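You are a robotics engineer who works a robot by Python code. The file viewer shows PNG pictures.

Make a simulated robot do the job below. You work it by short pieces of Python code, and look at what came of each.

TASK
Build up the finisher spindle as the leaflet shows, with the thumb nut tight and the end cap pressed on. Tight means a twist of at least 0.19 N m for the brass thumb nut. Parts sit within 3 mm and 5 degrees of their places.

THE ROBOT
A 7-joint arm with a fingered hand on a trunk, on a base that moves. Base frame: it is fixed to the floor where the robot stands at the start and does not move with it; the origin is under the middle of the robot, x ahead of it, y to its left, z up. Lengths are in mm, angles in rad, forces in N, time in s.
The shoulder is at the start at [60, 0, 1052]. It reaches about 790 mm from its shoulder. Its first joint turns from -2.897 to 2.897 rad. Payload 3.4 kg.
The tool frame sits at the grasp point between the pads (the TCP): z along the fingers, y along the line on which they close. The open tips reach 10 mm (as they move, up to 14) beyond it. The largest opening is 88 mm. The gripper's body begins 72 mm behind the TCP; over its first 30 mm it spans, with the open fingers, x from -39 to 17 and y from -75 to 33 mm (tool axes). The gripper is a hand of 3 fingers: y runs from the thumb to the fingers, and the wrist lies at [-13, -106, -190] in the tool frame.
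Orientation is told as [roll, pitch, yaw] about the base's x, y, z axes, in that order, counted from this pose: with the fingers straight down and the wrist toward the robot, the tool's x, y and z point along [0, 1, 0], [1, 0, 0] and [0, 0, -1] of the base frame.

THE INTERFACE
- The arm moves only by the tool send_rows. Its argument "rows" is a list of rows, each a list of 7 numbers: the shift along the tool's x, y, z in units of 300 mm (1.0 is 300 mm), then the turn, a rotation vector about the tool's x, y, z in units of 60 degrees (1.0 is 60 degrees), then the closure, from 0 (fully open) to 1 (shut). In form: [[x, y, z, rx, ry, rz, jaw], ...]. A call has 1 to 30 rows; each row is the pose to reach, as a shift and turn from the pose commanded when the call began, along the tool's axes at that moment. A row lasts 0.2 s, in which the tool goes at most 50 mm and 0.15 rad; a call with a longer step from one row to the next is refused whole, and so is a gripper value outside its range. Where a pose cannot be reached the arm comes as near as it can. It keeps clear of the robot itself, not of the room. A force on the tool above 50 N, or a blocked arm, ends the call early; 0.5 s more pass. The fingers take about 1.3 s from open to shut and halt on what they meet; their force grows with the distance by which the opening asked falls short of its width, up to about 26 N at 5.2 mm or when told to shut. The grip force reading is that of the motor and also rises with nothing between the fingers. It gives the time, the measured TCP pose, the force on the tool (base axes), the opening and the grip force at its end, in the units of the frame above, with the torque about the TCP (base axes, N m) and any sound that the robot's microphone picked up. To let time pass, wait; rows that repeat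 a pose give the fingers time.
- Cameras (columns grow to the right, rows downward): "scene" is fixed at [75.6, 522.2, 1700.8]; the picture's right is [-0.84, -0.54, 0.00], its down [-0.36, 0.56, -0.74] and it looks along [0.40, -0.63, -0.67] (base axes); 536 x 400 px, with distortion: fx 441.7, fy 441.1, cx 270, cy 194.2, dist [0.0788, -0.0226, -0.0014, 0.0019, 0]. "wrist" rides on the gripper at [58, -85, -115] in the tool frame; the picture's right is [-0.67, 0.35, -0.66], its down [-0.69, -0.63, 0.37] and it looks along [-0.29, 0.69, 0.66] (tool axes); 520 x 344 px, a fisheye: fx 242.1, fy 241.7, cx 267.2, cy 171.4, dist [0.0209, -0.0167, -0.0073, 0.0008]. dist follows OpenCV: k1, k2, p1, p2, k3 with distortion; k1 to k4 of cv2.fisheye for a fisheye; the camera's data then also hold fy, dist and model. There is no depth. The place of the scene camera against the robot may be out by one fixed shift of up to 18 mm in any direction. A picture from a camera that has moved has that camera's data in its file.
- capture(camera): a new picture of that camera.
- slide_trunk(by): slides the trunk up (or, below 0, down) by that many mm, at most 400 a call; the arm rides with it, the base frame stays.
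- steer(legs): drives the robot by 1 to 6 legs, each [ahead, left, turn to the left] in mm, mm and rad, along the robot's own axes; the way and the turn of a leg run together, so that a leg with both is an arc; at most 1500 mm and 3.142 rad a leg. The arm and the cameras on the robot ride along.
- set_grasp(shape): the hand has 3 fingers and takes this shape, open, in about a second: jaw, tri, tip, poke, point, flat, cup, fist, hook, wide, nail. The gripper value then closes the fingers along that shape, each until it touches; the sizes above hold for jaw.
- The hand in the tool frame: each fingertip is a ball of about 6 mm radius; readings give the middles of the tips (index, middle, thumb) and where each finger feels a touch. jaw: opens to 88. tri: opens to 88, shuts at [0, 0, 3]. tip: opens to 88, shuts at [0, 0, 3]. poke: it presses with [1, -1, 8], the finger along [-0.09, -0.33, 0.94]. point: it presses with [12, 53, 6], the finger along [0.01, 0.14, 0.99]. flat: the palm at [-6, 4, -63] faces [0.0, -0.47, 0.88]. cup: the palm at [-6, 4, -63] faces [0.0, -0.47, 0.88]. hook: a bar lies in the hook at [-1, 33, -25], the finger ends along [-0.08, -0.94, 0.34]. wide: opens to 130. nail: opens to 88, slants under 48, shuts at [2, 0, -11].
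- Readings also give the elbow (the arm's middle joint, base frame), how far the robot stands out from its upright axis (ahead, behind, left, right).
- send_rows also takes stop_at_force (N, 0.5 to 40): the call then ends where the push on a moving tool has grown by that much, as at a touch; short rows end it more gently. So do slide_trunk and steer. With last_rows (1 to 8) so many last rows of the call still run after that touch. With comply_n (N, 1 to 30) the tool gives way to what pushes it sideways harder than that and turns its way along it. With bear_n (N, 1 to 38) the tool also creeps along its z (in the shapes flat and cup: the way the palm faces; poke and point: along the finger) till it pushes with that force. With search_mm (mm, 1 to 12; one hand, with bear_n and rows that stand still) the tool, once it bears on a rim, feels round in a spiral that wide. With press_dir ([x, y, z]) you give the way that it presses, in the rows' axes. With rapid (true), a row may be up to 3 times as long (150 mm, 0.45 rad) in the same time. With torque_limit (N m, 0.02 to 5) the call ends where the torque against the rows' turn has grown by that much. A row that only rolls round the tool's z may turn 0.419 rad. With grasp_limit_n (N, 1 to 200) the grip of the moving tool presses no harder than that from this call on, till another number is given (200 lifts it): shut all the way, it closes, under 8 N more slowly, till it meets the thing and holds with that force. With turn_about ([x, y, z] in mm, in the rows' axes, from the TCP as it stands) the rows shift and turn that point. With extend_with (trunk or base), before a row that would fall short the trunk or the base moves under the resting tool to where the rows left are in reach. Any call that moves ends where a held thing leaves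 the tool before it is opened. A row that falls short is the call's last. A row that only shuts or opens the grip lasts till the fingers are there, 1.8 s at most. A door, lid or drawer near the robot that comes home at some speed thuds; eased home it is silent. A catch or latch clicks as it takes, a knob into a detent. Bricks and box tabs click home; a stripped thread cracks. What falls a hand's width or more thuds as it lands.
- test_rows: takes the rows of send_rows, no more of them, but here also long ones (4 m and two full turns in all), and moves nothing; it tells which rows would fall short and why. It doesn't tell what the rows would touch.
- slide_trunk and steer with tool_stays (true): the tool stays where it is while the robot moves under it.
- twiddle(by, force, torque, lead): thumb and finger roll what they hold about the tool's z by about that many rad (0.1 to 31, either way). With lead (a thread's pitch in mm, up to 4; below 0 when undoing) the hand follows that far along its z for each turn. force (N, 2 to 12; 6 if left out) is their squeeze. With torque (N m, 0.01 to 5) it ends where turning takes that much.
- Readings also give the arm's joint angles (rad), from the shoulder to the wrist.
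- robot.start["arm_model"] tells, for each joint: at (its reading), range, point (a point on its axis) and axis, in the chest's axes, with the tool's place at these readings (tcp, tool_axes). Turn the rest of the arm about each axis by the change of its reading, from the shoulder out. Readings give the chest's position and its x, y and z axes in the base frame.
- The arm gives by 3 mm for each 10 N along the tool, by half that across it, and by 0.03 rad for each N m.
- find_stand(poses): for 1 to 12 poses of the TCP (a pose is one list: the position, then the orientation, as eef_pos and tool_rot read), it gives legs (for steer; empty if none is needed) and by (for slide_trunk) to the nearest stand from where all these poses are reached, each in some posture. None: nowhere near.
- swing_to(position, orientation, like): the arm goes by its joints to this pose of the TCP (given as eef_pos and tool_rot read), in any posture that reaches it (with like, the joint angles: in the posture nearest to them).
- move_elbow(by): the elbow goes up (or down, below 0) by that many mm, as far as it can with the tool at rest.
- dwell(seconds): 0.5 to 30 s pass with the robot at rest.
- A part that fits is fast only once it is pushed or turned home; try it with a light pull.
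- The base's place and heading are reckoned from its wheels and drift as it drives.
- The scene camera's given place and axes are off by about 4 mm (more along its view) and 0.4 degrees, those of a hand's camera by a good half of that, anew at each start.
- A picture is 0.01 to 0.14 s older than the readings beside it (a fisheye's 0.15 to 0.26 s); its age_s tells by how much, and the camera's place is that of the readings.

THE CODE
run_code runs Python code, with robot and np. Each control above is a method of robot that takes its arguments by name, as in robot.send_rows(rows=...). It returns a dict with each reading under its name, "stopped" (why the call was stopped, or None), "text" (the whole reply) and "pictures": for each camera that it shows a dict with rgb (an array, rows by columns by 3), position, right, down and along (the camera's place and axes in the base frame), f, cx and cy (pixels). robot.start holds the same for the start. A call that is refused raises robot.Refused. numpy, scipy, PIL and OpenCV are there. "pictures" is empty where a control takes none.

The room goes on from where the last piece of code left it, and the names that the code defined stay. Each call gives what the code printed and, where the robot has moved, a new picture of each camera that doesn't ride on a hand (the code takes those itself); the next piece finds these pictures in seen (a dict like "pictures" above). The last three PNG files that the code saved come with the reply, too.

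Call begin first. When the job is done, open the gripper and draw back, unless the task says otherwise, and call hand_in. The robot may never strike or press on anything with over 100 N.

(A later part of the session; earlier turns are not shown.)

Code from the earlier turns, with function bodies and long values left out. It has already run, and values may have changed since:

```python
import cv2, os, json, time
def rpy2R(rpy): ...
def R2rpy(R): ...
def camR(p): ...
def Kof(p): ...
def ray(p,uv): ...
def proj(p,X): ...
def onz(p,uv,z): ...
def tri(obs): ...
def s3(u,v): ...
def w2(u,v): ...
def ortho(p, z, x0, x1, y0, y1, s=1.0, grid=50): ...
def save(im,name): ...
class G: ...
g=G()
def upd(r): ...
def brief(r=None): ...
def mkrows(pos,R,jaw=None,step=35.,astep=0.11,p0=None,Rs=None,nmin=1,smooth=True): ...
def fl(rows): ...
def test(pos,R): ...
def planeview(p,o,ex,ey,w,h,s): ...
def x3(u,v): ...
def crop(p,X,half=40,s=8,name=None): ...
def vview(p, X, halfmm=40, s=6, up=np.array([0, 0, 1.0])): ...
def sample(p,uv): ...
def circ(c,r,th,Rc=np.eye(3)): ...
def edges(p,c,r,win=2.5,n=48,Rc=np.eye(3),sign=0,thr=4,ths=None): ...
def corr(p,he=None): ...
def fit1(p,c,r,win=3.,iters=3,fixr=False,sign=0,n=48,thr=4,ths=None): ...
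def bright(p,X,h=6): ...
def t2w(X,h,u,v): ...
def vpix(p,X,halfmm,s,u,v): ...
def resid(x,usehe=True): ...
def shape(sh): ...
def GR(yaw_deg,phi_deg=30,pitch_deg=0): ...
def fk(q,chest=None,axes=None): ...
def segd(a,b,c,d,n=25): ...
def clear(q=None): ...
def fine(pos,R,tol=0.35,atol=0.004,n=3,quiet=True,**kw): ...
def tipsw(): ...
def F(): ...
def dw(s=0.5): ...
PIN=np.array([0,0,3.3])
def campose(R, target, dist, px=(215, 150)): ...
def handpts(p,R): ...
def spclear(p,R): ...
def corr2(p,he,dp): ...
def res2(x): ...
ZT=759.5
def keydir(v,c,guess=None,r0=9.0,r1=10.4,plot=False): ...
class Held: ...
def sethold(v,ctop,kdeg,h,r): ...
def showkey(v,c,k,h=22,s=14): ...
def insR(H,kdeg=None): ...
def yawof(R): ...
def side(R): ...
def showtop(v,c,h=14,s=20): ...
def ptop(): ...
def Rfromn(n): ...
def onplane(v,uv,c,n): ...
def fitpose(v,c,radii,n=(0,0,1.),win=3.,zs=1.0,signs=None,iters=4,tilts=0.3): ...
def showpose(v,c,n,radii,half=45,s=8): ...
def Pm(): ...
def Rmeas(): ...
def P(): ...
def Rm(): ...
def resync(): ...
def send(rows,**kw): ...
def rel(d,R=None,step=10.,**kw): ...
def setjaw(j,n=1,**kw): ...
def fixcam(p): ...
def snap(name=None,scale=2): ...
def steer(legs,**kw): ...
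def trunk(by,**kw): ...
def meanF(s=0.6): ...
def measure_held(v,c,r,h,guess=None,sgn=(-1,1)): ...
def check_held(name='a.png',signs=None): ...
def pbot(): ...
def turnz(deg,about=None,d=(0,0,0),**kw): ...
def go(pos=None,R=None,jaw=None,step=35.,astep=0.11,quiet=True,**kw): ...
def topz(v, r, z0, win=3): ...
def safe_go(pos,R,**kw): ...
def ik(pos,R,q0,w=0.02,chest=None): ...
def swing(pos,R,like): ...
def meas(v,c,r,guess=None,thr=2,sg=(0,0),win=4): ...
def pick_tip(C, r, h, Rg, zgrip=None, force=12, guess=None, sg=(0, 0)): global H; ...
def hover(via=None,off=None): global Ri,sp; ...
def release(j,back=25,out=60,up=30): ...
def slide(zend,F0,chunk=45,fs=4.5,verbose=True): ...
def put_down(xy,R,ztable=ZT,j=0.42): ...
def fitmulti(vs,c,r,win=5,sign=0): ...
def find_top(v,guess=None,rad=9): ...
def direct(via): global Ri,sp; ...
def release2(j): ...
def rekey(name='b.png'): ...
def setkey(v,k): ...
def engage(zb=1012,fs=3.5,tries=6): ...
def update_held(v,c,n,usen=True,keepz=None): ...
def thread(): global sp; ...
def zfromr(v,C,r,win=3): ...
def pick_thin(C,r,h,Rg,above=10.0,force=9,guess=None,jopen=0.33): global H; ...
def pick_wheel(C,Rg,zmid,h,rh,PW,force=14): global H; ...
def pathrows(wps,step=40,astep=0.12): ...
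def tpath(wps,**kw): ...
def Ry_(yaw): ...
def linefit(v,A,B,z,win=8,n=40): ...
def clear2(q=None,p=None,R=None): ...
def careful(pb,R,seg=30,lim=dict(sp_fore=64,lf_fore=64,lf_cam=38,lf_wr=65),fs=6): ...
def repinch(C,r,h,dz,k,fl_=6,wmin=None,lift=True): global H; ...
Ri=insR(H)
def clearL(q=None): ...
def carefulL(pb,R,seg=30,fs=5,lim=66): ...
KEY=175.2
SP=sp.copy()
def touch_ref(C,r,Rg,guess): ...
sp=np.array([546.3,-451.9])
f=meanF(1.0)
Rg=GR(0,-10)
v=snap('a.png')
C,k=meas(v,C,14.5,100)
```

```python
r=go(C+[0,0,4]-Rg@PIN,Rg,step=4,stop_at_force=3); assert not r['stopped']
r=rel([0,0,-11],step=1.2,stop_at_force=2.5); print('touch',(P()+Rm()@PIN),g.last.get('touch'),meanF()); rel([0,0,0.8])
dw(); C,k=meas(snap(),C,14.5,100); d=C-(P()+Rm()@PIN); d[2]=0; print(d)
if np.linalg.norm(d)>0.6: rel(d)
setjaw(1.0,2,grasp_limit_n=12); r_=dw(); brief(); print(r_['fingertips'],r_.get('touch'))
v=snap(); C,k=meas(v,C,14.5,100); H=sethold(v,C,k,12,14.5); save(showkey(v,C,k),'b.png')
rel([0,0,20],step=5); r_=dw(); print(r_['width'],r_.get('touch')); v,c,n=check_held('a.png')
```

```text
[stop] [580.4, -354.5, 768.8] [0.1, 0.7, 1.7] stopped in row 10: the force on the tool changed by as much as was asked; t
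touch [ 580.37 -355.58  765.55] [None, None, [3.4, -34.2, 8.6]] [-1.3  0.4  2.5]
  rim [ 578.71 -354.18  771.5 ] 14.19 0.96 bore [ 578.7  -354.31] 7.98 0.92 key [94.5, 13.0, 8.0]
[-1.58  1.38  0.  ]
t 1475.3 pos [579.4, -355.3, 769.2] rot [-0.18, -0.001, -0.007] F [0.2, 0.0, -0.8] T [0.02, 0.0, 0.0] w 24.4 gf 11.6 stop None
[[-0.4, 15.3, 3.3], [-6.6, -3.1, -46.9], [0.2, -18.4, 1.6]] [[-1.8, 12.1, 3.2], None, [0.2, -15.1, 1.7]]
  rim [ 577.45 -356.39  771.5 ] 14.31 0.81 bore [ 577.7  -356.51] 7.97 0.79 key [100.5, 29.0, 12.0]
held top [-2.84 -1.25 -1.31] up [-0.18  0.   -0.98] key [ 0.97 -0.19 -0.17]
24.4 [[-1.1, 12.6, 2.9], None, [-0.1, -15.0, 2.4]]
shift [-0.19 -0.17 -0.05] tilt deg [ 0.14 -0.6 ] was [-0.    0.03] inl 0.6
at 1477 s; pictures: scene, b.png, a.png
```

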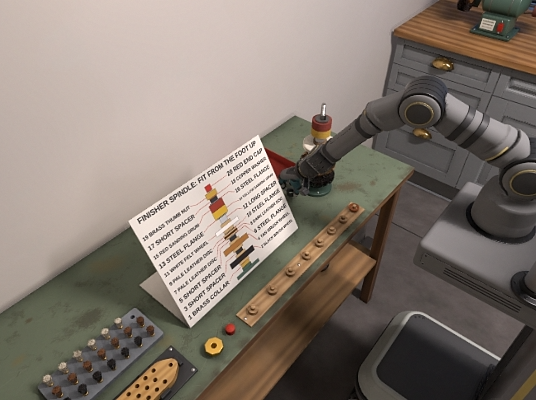

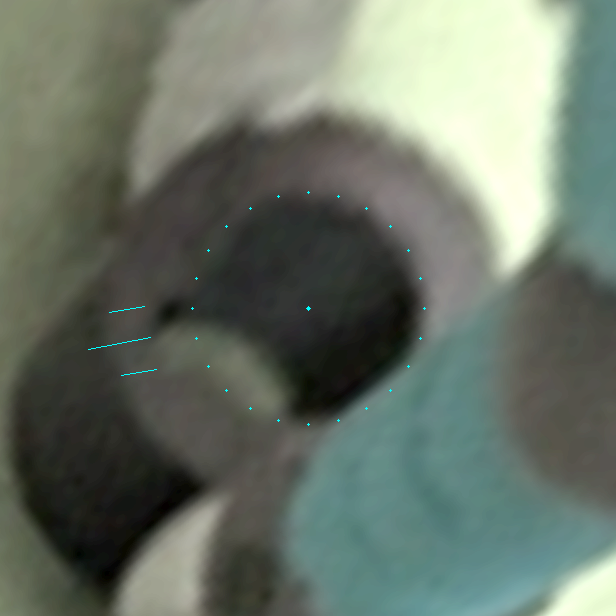

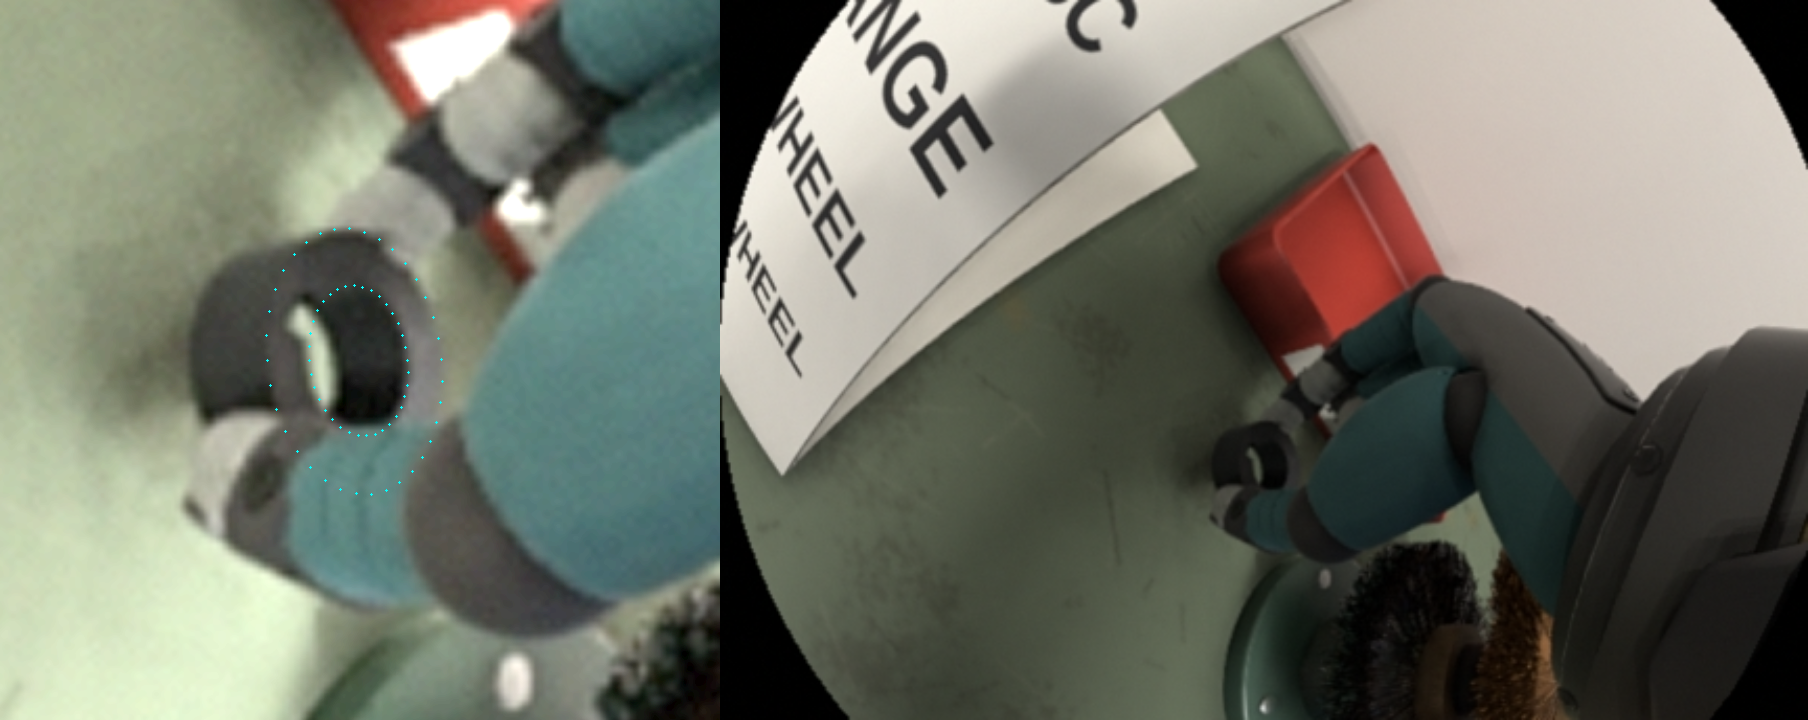

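```python
careful([530,-352,800],Rg,seg=16,fs=3); careful([465,-345,810],Rg,seg=30,fs=3)
Rp=GR(15,-10); print(tpath([([465,-345,810],Rp),([465,-345,768],Rp)]))
careful([465,-345,805],Rp,fs=3); print(g.last['joint angles'])
c=put_down([465,-345],Rp,j=0.42); dw(); v=snap('a.png'); C,k=meas(v,np.array([465,-345,771.5]),14.5,115); save(showkey(v,C,k),'b.png')
print(g.last['joint angles'])
for yw in (-50,-40,-30): print(yw,tpath([([460,-345,820],GR(yw,30)),([465,-345,770],GR(yw,30))]))
```

```text
[ 530. -352.  800.] {'sp_fore': 170, 'sp_wr': 114, 'sp_cam': 207, 'lf_fore': 178, 'lf_wr': 97, 'lf_cam': 90} [ 247. -357. 1245.]
[ 465. -345.  810.] {'sp_fore': 225, 'sp_wr': 157, 'sp_cam': 251, 'lf_fore': 235, 'lf_wr': 135, 'lf_cam': 135} [ 224. -371. 1277.]
every row is in reach
[ 465. -345.  805.] {'sp_fore': 211, 'sp_wr': 150, 'sp_cam': 245, 'lf_fore': 245, 'lf_wr': 141, 'lf_cam': 141} [ 231. -415. 1273.]
[-0.037, 0.719, 0.229, 2.098, -2.621, 0.379, 2.363]
  [stop] [465.6, -342.9, 771.0] [-2.1, -0.2, 1.0] stopped in row 12: the force on the tool changed by as much as was asked; t
put [ 465.02 -345.17  772.79] 115.85070997454608
  rim [ 466.57 -346.1   771.5 ] 14.55 0.92 bore [ 466.53 -345.9 ] 8.09 0.94 key [117.0, 22.0, 39.0]
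[0.035, 0.737, 0.311, 2.098, -2.583, 0.408, 2.279]
-50 every row is in reach
-40 every row is in reach
-30 every row is in reach
at 1496 s; pictures: scene, a.png, b.png
```

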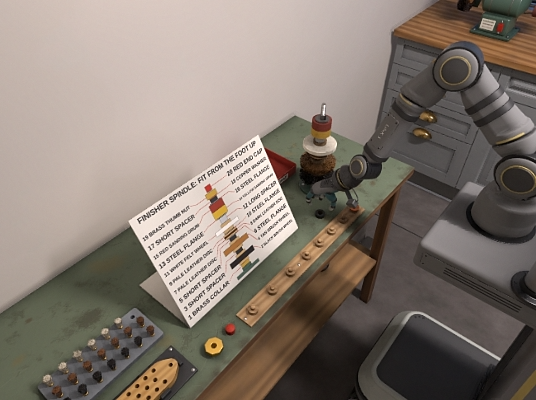

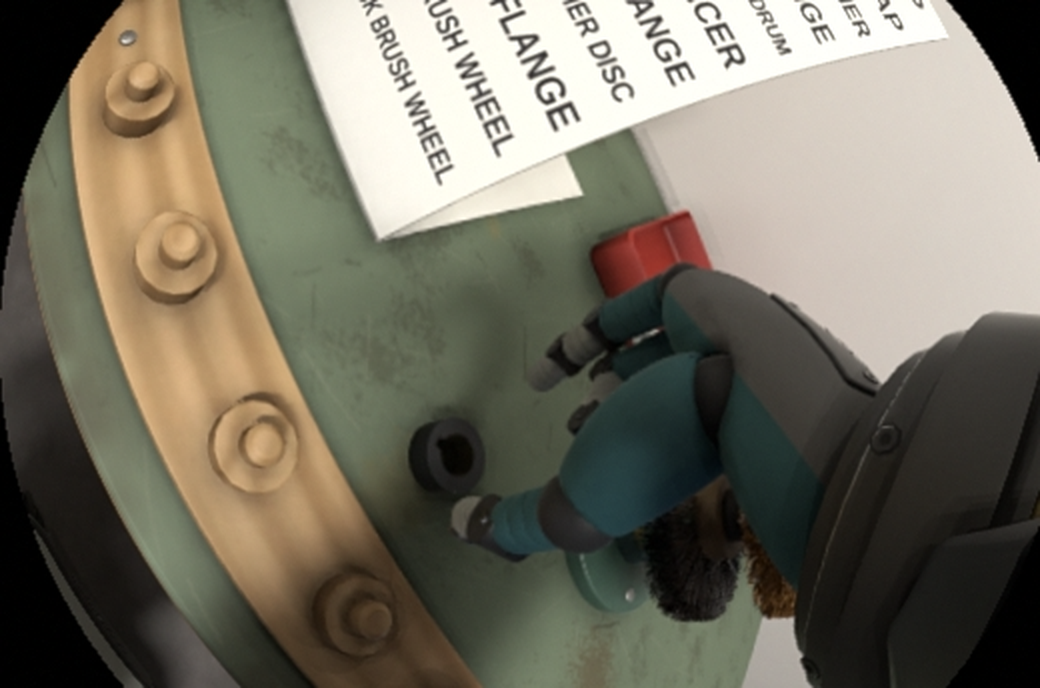

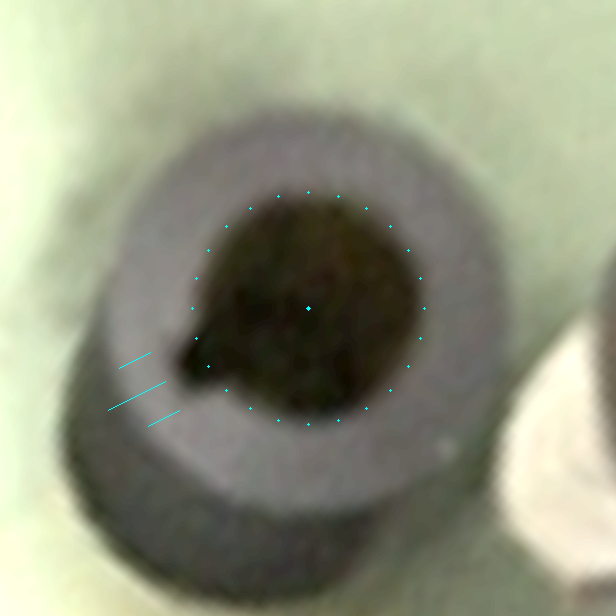

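```python
Rg=GR(-42,24)
print(tpath([([462,-347,815],Rg),([466,-346,770],Rg)]))
careful([462,-347,815],Rg,fs=3); print(g.last['joint angles'])
v,c,n=pick_tip(C,14.5,12,Rg,force=12,guess=117); print(g.last['joint angles'])
```

```text
every row is in reach
[ 462. -347.  815.] {'sp_fore': 246, 'sp_wr': 163, 'sp_cam': 220, 'lf_fore': 264, 'lf_wr': 163, 'lf_cam': 158} [ 238. -541. 1209.]
[0.592, 1.056, 0.885, 2.208, -2.424, 0.991, 2.84]
  rim [ 467.42 -345.23  771.5 ] 14.51 0.94 bore [ 467.44 -345.2 ] 8.19 0.92 key [118.5, 23.0, 21.0]
  [stop] [466.5, -345.7, 770.1] [0.4, -0.1, 1.2] stopped in row 8: the force on the tool changed by as much as was asked; th
  touch at pinch z 767.0881284936997
  rim [ 466.41 -345.25  771.5 ] 14.49 0.81 bore [ 466.51 -345.17] 8.15 0.79 key [117.5, 21.0, 10.0]
  off [-0.92 -0.14  0.  ]
t 1514.4 pos [466.5, -346.0, 768.9] rot [0.423, 0.002, -0.731] F [0.7, 0.6, 0.0] T [-0.04, -0.02, 0.03] w 20.8 gf 11.8 stop None
   [[0.5, 15.0, 4.3], [-7.6, -3.9, -45.5], [0.4, -19.8, 1.7]] [[-0.3, 11.9, 3.1], None, [-0.5, -16.5, 2.4]]
  rim [ 464.96 -344.31  771.5 ] 14.42 0.83 bore [ 464.98 -344.09] 8.14 0.67 key [124.0, 44.0, 9.0]
held top [ 1.25 -1.88 -0.46] up [ 0.41 -0.   -0.91] key [ 0.22 -0.97  0.1 ]
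   20.5 [[0.3, 12.2, 4.4], None, [0.7, -15.3, 1.7]]
shift [ 0.35 -0.4  -0.7 ] tilt deg [ 0.44 -1.24] was [-0.01 -0.02] inl 0.65
[0.597, 1.176, 0.874, 2.152, -2.496, 1.033, 2.813]
at 1516 s; pictures: scene, b.png, a.png
```

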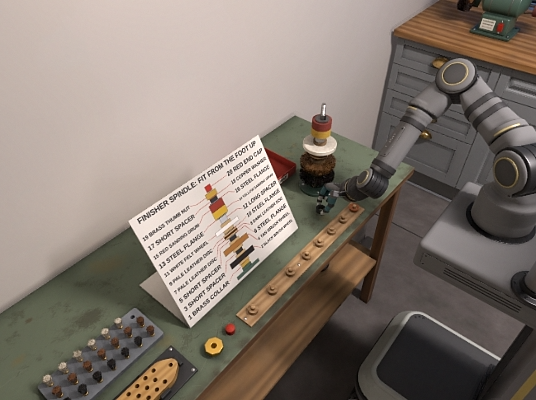

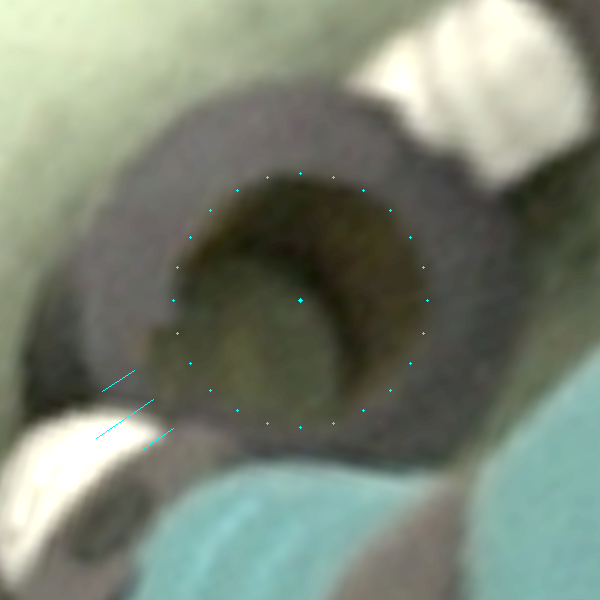

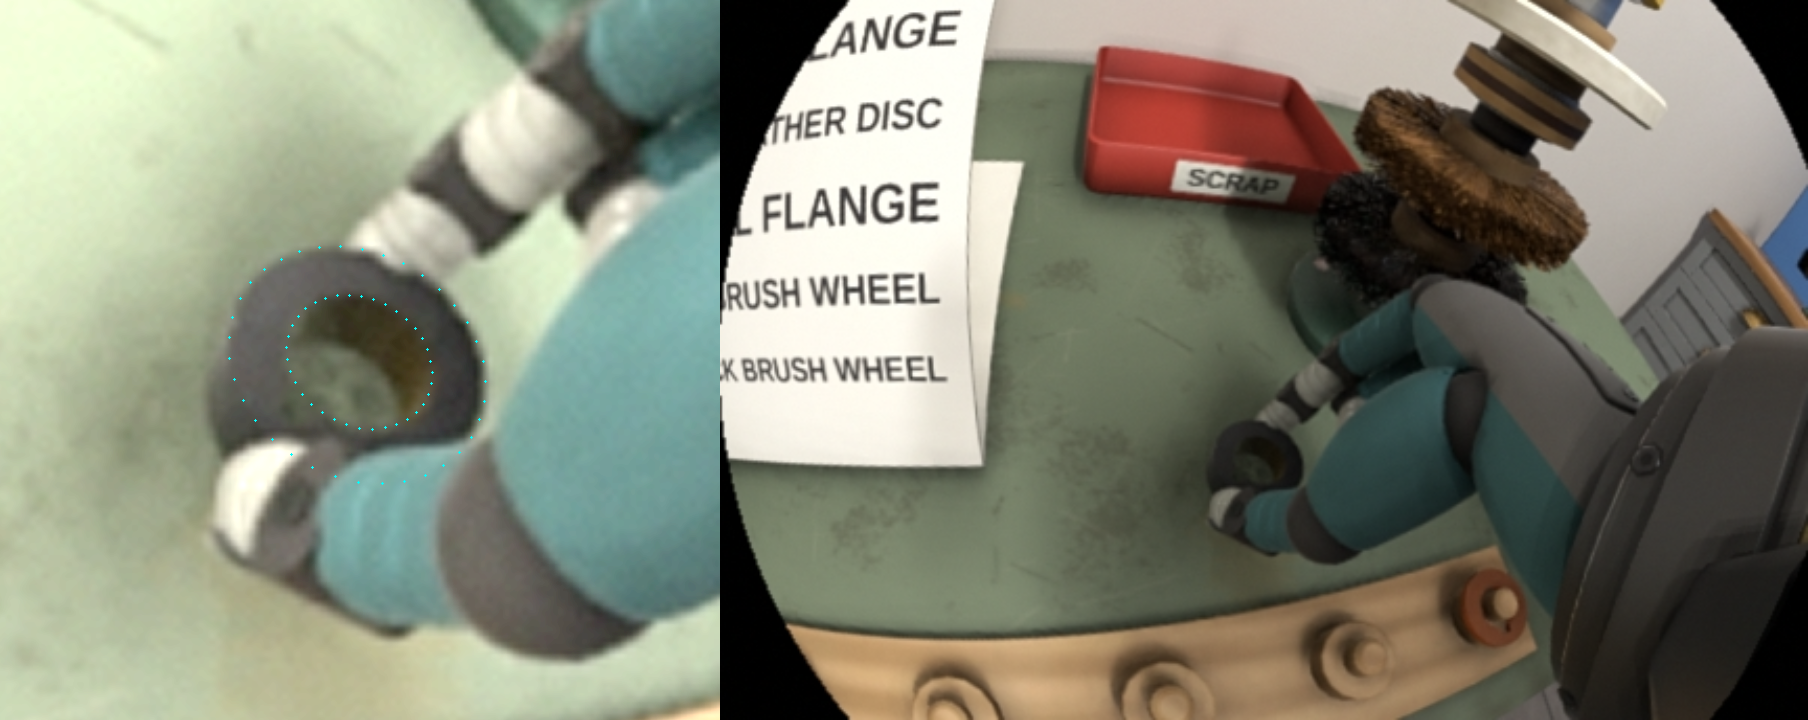

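```python
setkey(v,117)
print(tpath([([450,-370,900],GR(-20,24)),([470,-440,1090],insR(H))]))
safe_go([450,-360,900],GR(-20,24),step=25); print(g.last['joint angles'],clear2())
safe_go([440,-400,1090],GR(0,24),step=25); print(g.last['joint angles'],clear2())
v,c,n=hover([500,-470,1095]); update_held(v,c,n,False); print(keydir(v,c,KEY))
save(np.hstack([showkey(v,c,KEY),cv2.resize(g.im1,(616,616))]),'b.png'); v=snap('a.png')
print(tpath([(np.r_[sp,1080]-Ri@H.top,Ri),(np.r_[sp,1020]-Ri@H.top,Ri)]))
```

```text
every row is in reach
[0.962, 0.707, 1.105, 2.346, -2.384, 0.483, 2.512] ({'sp_fore': 230, 'sp_wr': 152, 'sp_cam': 217, 'lf_fore': 328, 'lf_wr': 215, 'lf_cam': 215}, array([ 153., -555., 1287.]), array([ 320., -407., 1068.]))
[1.443, -0.216, 1.176, 2.087, -2.093, -0.836, 2.37] ({'sp_fore': 291, 'sp_wr': 169, 'sp_cam': 257, 'lf_fore': 437, 'lf_wr': 314, 'lf_cam': 314}, array([  63., -370., 1355.]), array([ 335., -489., 1258.]))
insert yaw 16.3
shift [ 1.18 -0.38 -0.03] tilt deg [ 1.45 -0.1 ] was [-0.06  0.04] inl 0.75
spindle [ 545.88 -451.48 1061.7 ] 0.9 score 3.18
[0.698, 0.665, 0.607, 1.232, -2.78, -1.0, 2.52]
(np.float64(174.5), np.int64(23), 39)
every row is in reach
at 1524 s; pictures: scene, b.png, a.png
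```

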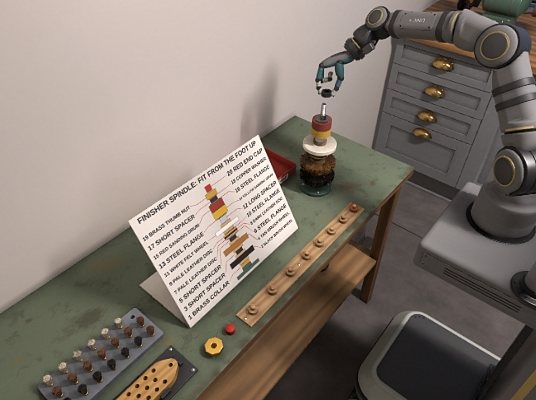

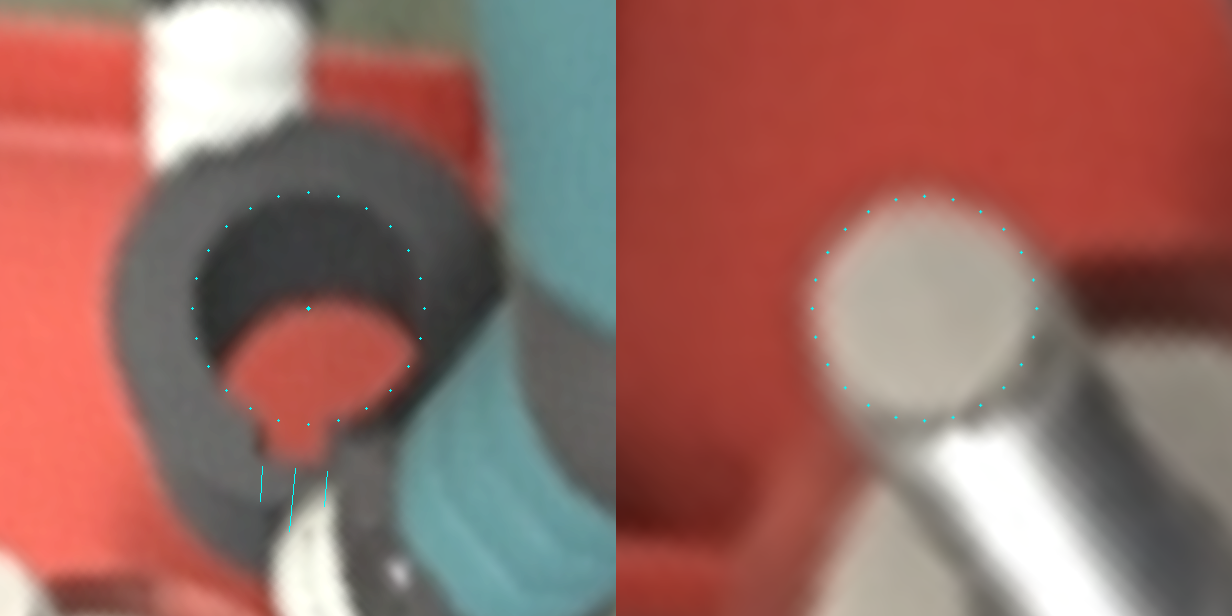

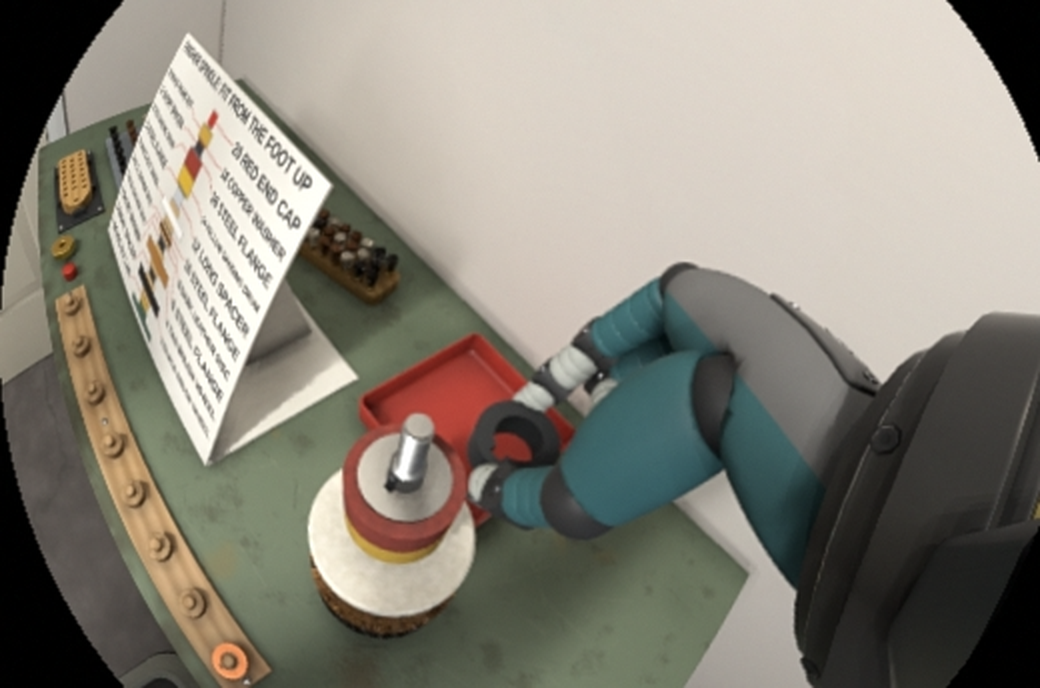

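```python
ok=thread(); print(g.last['joint angles'])
if ok:
    rel([0,0,1033-pbot()[2]],step=4,stop_at_force=3.5)
    r=rel([0,0,1010-pbot()[2]],step=1.0,stop_at_force=3.5); f=meanF(1.0); print(f,pbot(),ptop(),g.last['width'],g.last.get('touch'))
    v=snap('c.png'); c=ptop(); save(np.hstack([showkey(v,c,KEY),cv2.resize(crop(v,c,60,6),(616,616))]),'b.png')
```

```text
on thread: part moved [-0.89 -0.23 -0.  ] inl 0.68 spindle-part [0.8  0.41] 1.0 key [-179.0, 14.0, 99.0]
[0.501, 0.546, 0.335, 1.403, -2.524, -0.93, 2.381]
  [stop] [547.2, -451.6, 1025.7] [0.1, -1.7, 1.1] stopped in row 22: the force on the tool changed by as much as was asked; t
[-1.1 -1.8  0.8] [ 545.88 -451.5  1014.64] [ 545.86 -451.48 1026.64] 21.7 [[0.3, 12.3, 2.6], None, [0.1, -17.1, 3.3]]
at 1535 s; pictures: scene, a.png, c.png, b.png
```

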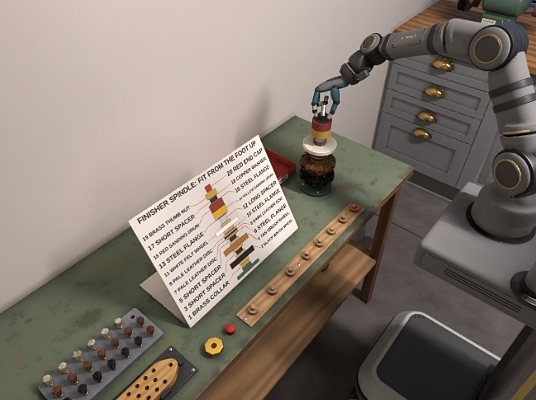

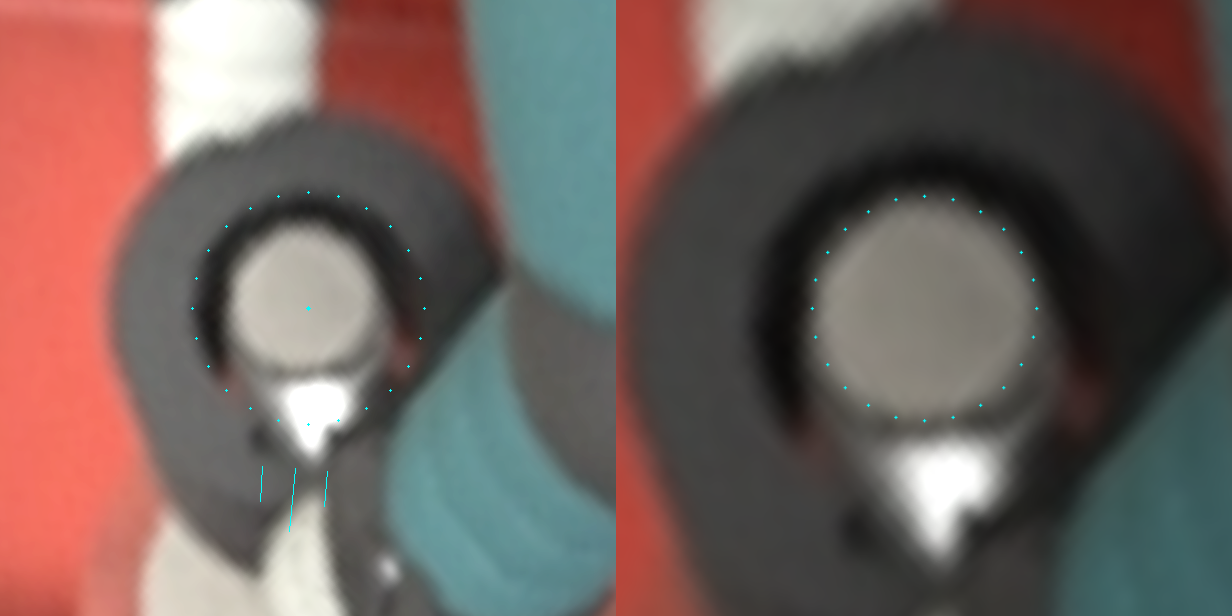

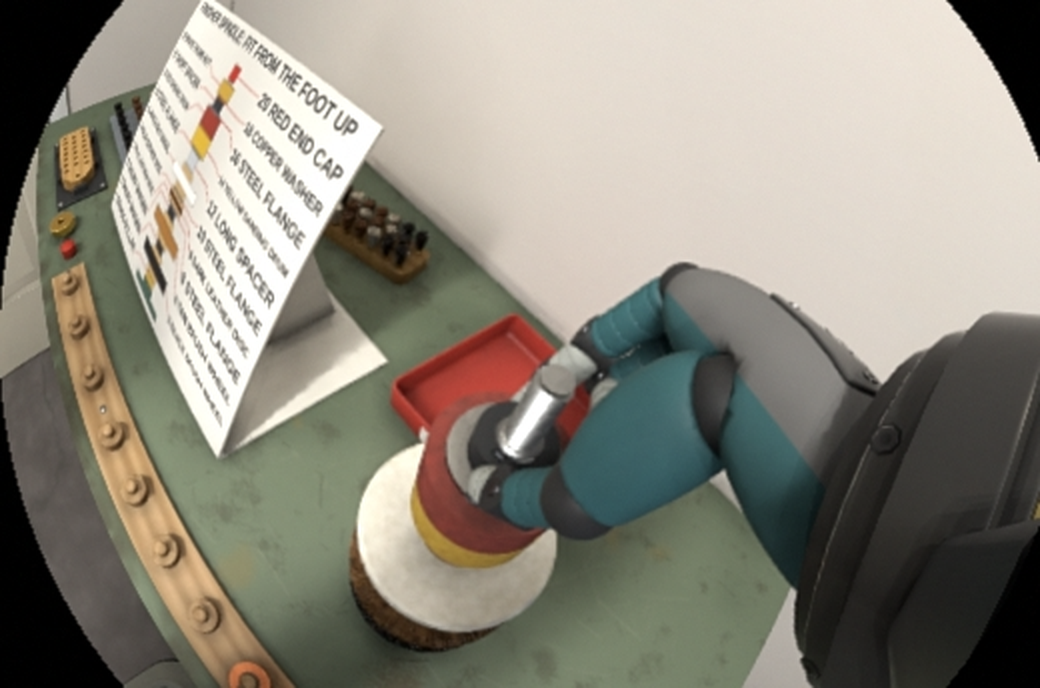

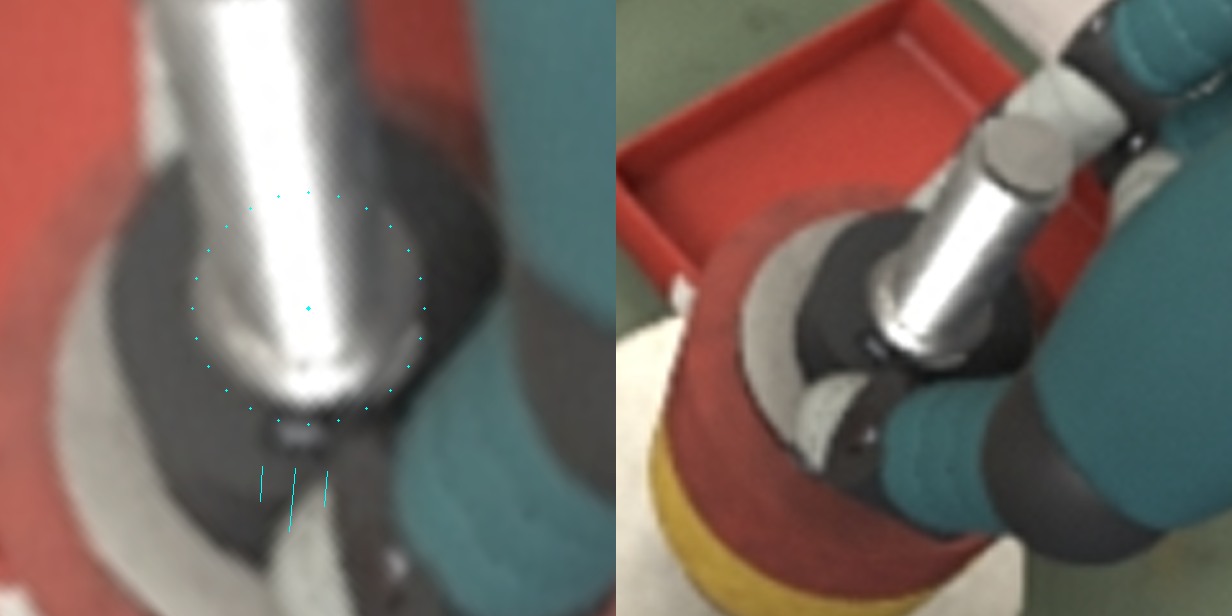

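```python
v=release2(0.42); dw(); save(crop(v,np.r_[SP,1025],50,7),'b.png')
print(P(),g.last['joint angles'])
Rg=GR(-6,30)
print(tpath([([420,-470,950],Rg),([392,-440,815],Rg)]))
safe_go([420,-470,950],Rg); print(g.last['joint angles']); dw(); v1=snap('a.png')
```

```text
open 54.1 None
[ 444.29 -524.06 1050.73] [0.792, 0.325, 0.316, 1.752, -2.384, -1.033, 2.044]
every row is in reach
[0.813, 0.286, 0.393, 2.258, -1.785, -0.572, 1.719]
at 1544 s; pictures: scene, c.png, b.png, a.png
```

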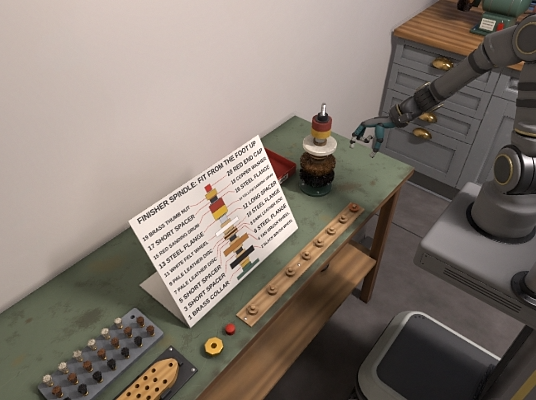

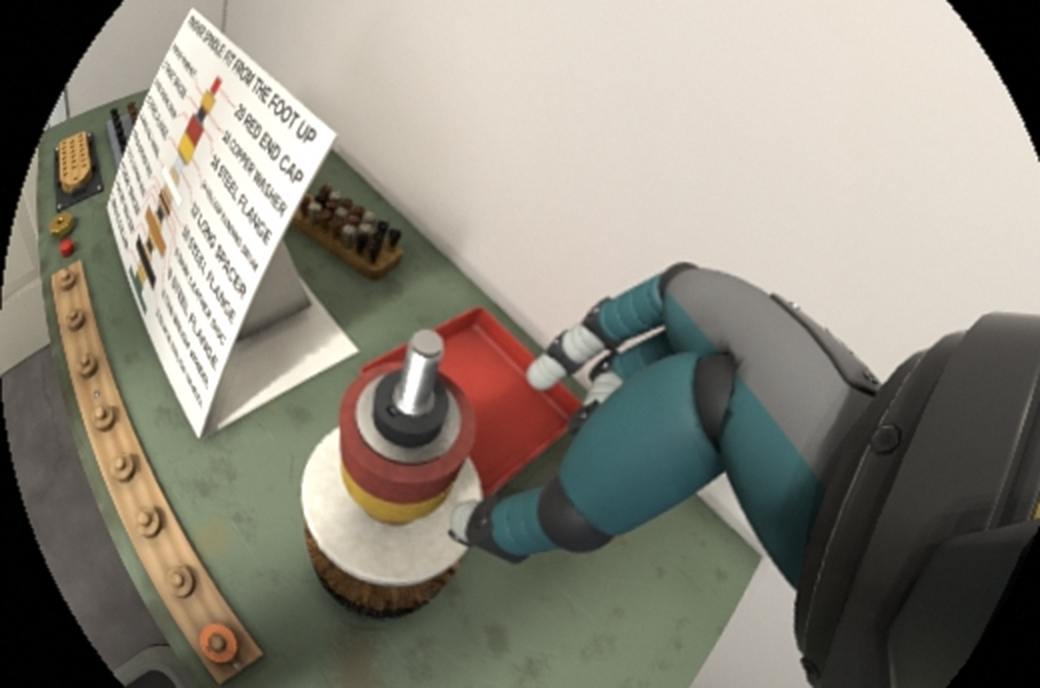

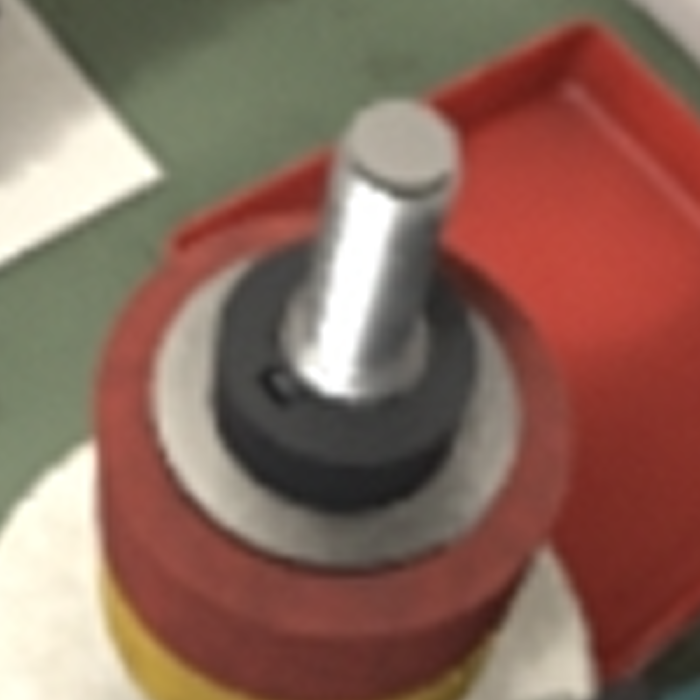

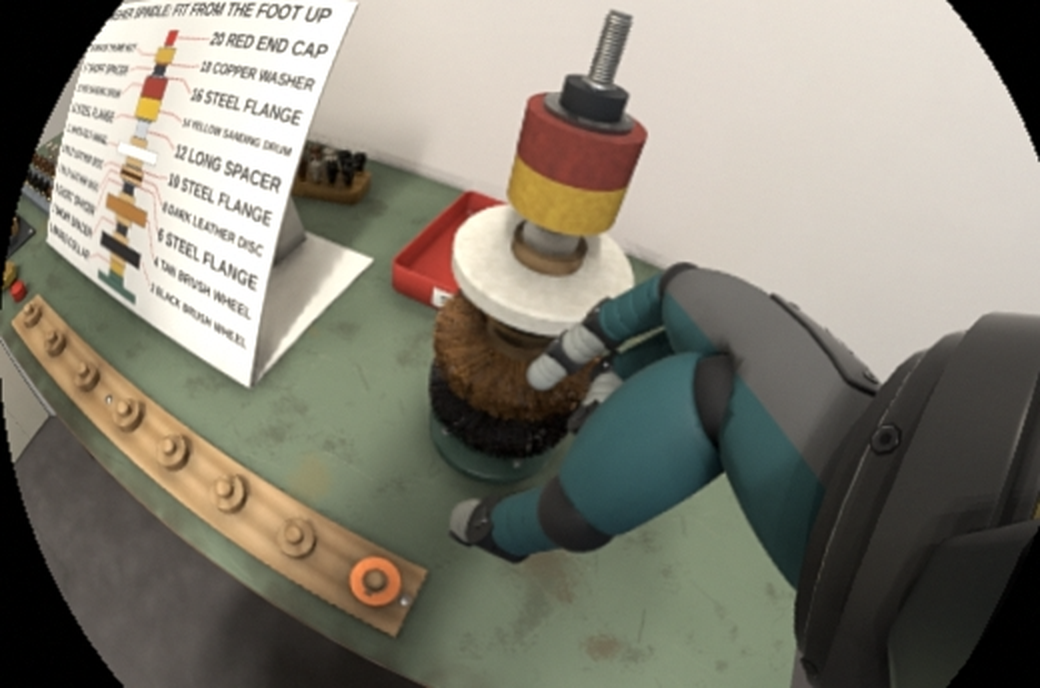

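```python
C=onz(v1,w2(375,580),777.5); print(C)
setjaw(0.33,1)
careful([392,-470,800],Rg,seg=50); dw(); v2=snap(); o2=fit1(v2,C,15.7,4); print(o2[0],o2[1],o2[3])
careful([392,-432,805],Rg,seg=50); dw(); v3=snap('a.png'); o3=fit1(v3,C,15.7,4); print(o3[0],o3[1],o3[3],keydir(v3,o3[0],None))
save(np.hstack([crop(v2,o2[0],40,8),crop(v3,o3[0],40,8)]),'b.png'); print(g.last['joint angles'])
```

```text
[ 394.28 -420.05  777.5 ]
[ 392. -470.  800.] {'sp_fore': 292, 'sp_wr': 200, 'sp_cam': 240, 'lf_fore': 413, 'lf_wr': 308, 'lf_cam': 308} [ 174. -573. 1254.]
[ 392.95 -419.11  777.5 ] 15.54331049085251 0.875
[ 392. -432.  805.] {'sp_fore': 280, 'sp_wr': 191, 'sp_cam': 241, 'lf_fore': 388, 'lf_wr': 277, 'lf_cam': 277} [ 185. -555. 1261.]
[ 392.29 -419.33  777.5 ] 15.623586263900268 0.875 (np.float64(172.5), np.int64(25), 38)
[0.733, 0.782, 0.347, 2.299, -0.976, -0.552, 0.681]
at 1556 s; pictures: scene, a.png, b.png
```

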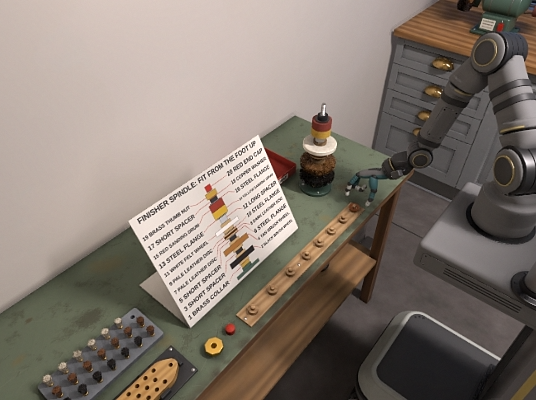

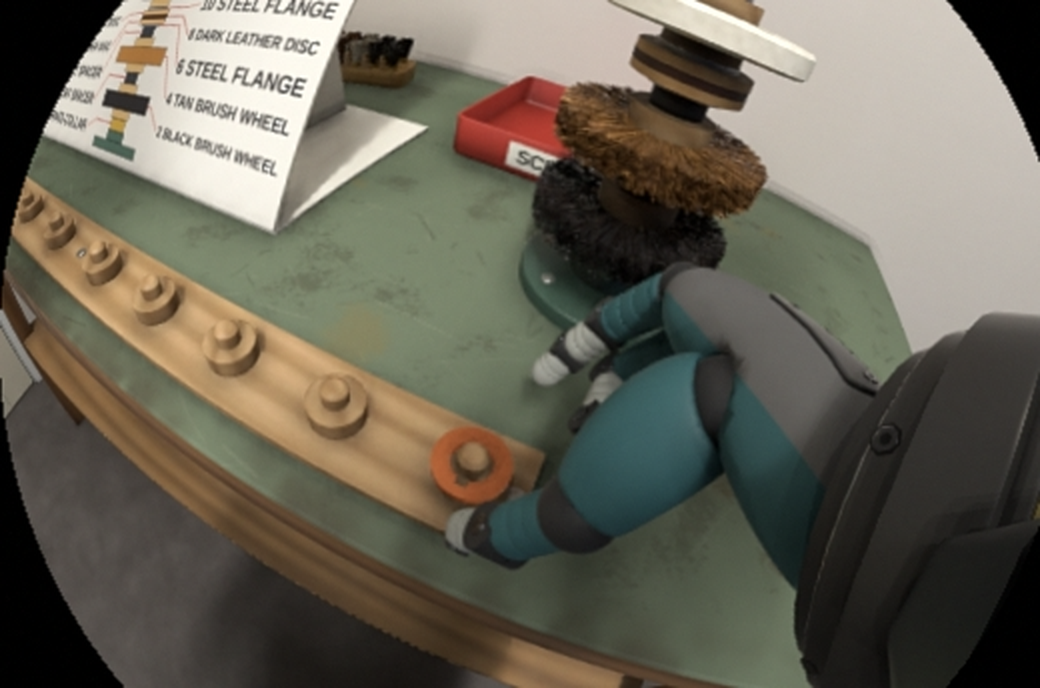

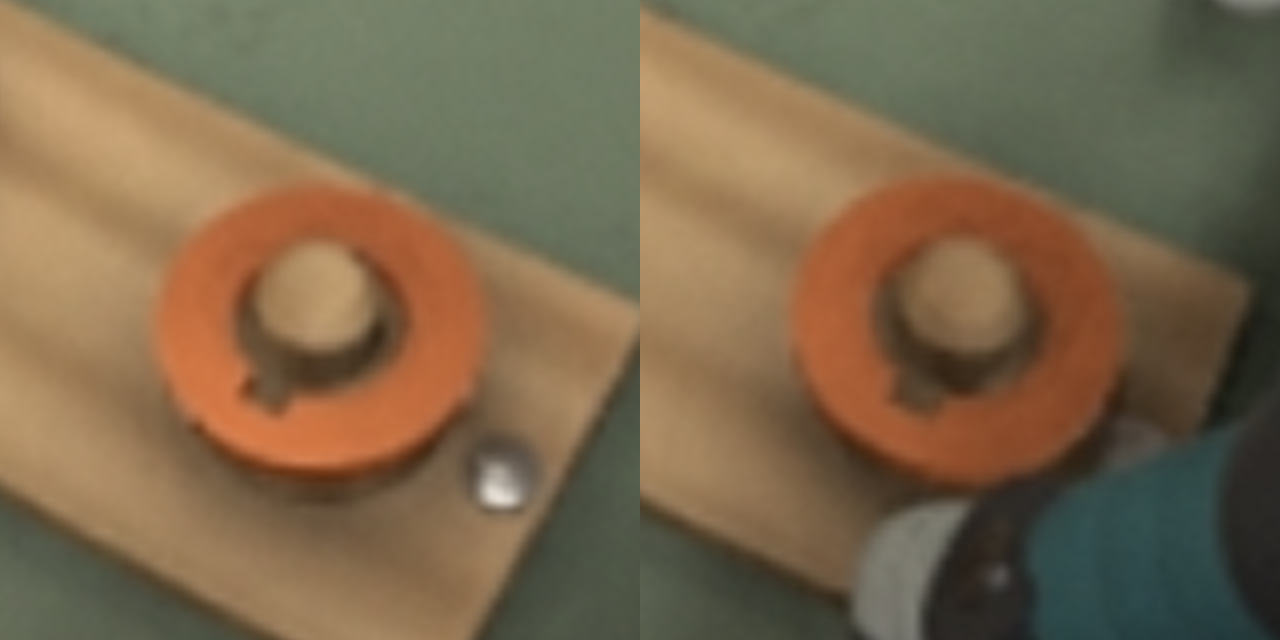

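```python
C,k,zt,f=touch_ref(o3[0],15.6,Rg,172)
dz=10.1+0.3*(f[2]-1.1); print(dz)
rel([0,0,dz],step=4); setjaw(0.48,1)
rel([0,0,4],step=4); rel([0,0,-4],step=2)
v,c,n=repinch(C,15.6,2,0,k,wmin=21.5)
```

```text
far [ 393.1  -419.38  777.5 ] 15.52 174.0
  [stop] [392.9, -421.7, 772.1] [-1.2, -0.9, 8.7] stopped in row 16: the force on the tool changed by as much as was asked; t
  touch at pinch z 769.2395909284354 reading 770.3395909284354 [-0.7  0.3  8.8] [[-1.9, 22.4, 8.8], None, [-1.6, -25.5, 8.2]]
12.41
  r 15.74 off [ 0.56 -0.1  -3.34] reading-est [-0.41 -0.52 -1.3 ]
t 1570.1 pos [394.7, -421.8, 784.5] rot [0.523, -0.003, -0.104] F [0.8, 0.7, 5.5] T [0.0, -0.03, -0.02] w 23.6 gf 6.1 stop None
   [[0.8, 13.8, 2.2], [-6.5, -2.6, -49.0], [0.7, -14.9, 2.5]] [[-1.4, 13.8, 6.9], None, [-0.7, -16.0, 7.0]]
  gripped [ 393.69 -419.56  777.18] [9.67 6.  ] 0.46 (np.float64(153.0), np.int64(38), 87)
Traceback (most recent call last):
  File "code162", line 5, in <module>
    v,c,n=repinch(C,15.6,2,0,k,wmin=21.5)
          ~~~~~~~^^^^^^^^^^^^^^^^^^^^^^^^
  File "code114", line 11, in repinch
    if r_['width']<(2*r-9.5 if wmin is None else wmin) or np.linalg.norm(n[:2])>0.15 or len(tz)<2 or max(tz)>6 or min(tz)<0: raise RuntimeError('bad grip, not lifting')
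                                                                                                                             ^^^^^^^^^^^^^^^^^^^^^^^^^^^^^^^^^^^^^^^^^^^
RuntimeError: bad grip, not lifting
at 1570 s; pictures: scene, b.png
```

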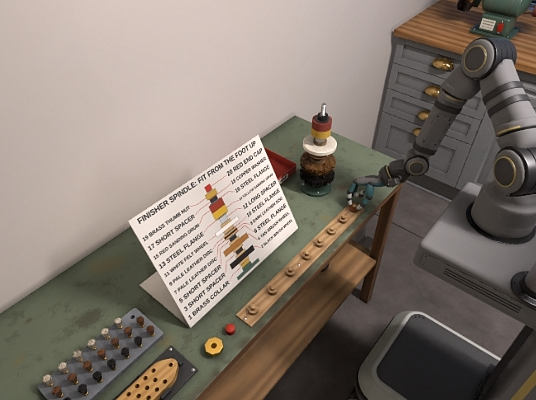

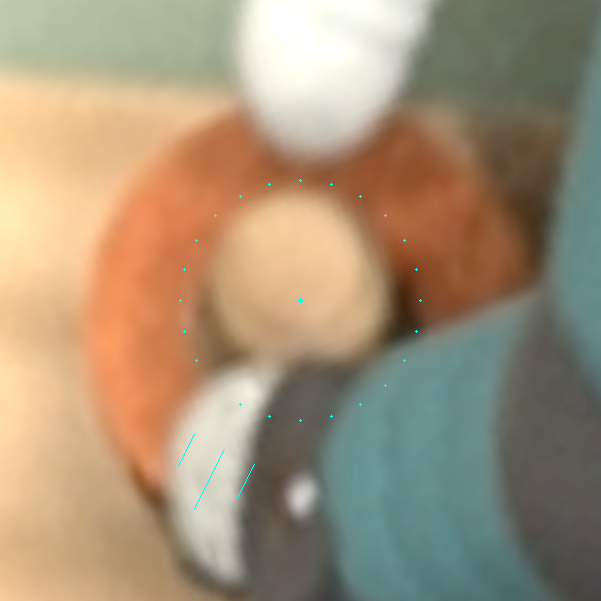

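```python
setjaw(0.5,1); setjaw(0.27,1); print(g.last['width'],g.last['fingertips'])
r_=rel([0,0,-18],step=1.0,stop_at_force=2.0); f=meanF(); zt=(P()+Rm()@PIN)[2]; print('  touch at pinch z',zt,'reading',(Pm()+Rm()@PIN)[2],f,g.last.get('touch'))
v=snap('a.png')
```

```text
65.0 [[-0.1, 37.5, 2.7], [-8.5, -2.8, -40.5], [-0.1, -39.4, 2.8]]
  [stop] [393.8, -421.8, 769.2] [-0.3, 0.3, 1.5] stopped in row 15: the force on the tool changed by as much as was asked; t
  touch at pinch z 766.3396935313309 reading 766.3396935313309 [-0.3  0.2  1.1] [None, None, [-3.6, -42.8, 9.2]]
at 1577 s; pictures: scene, a.png
```

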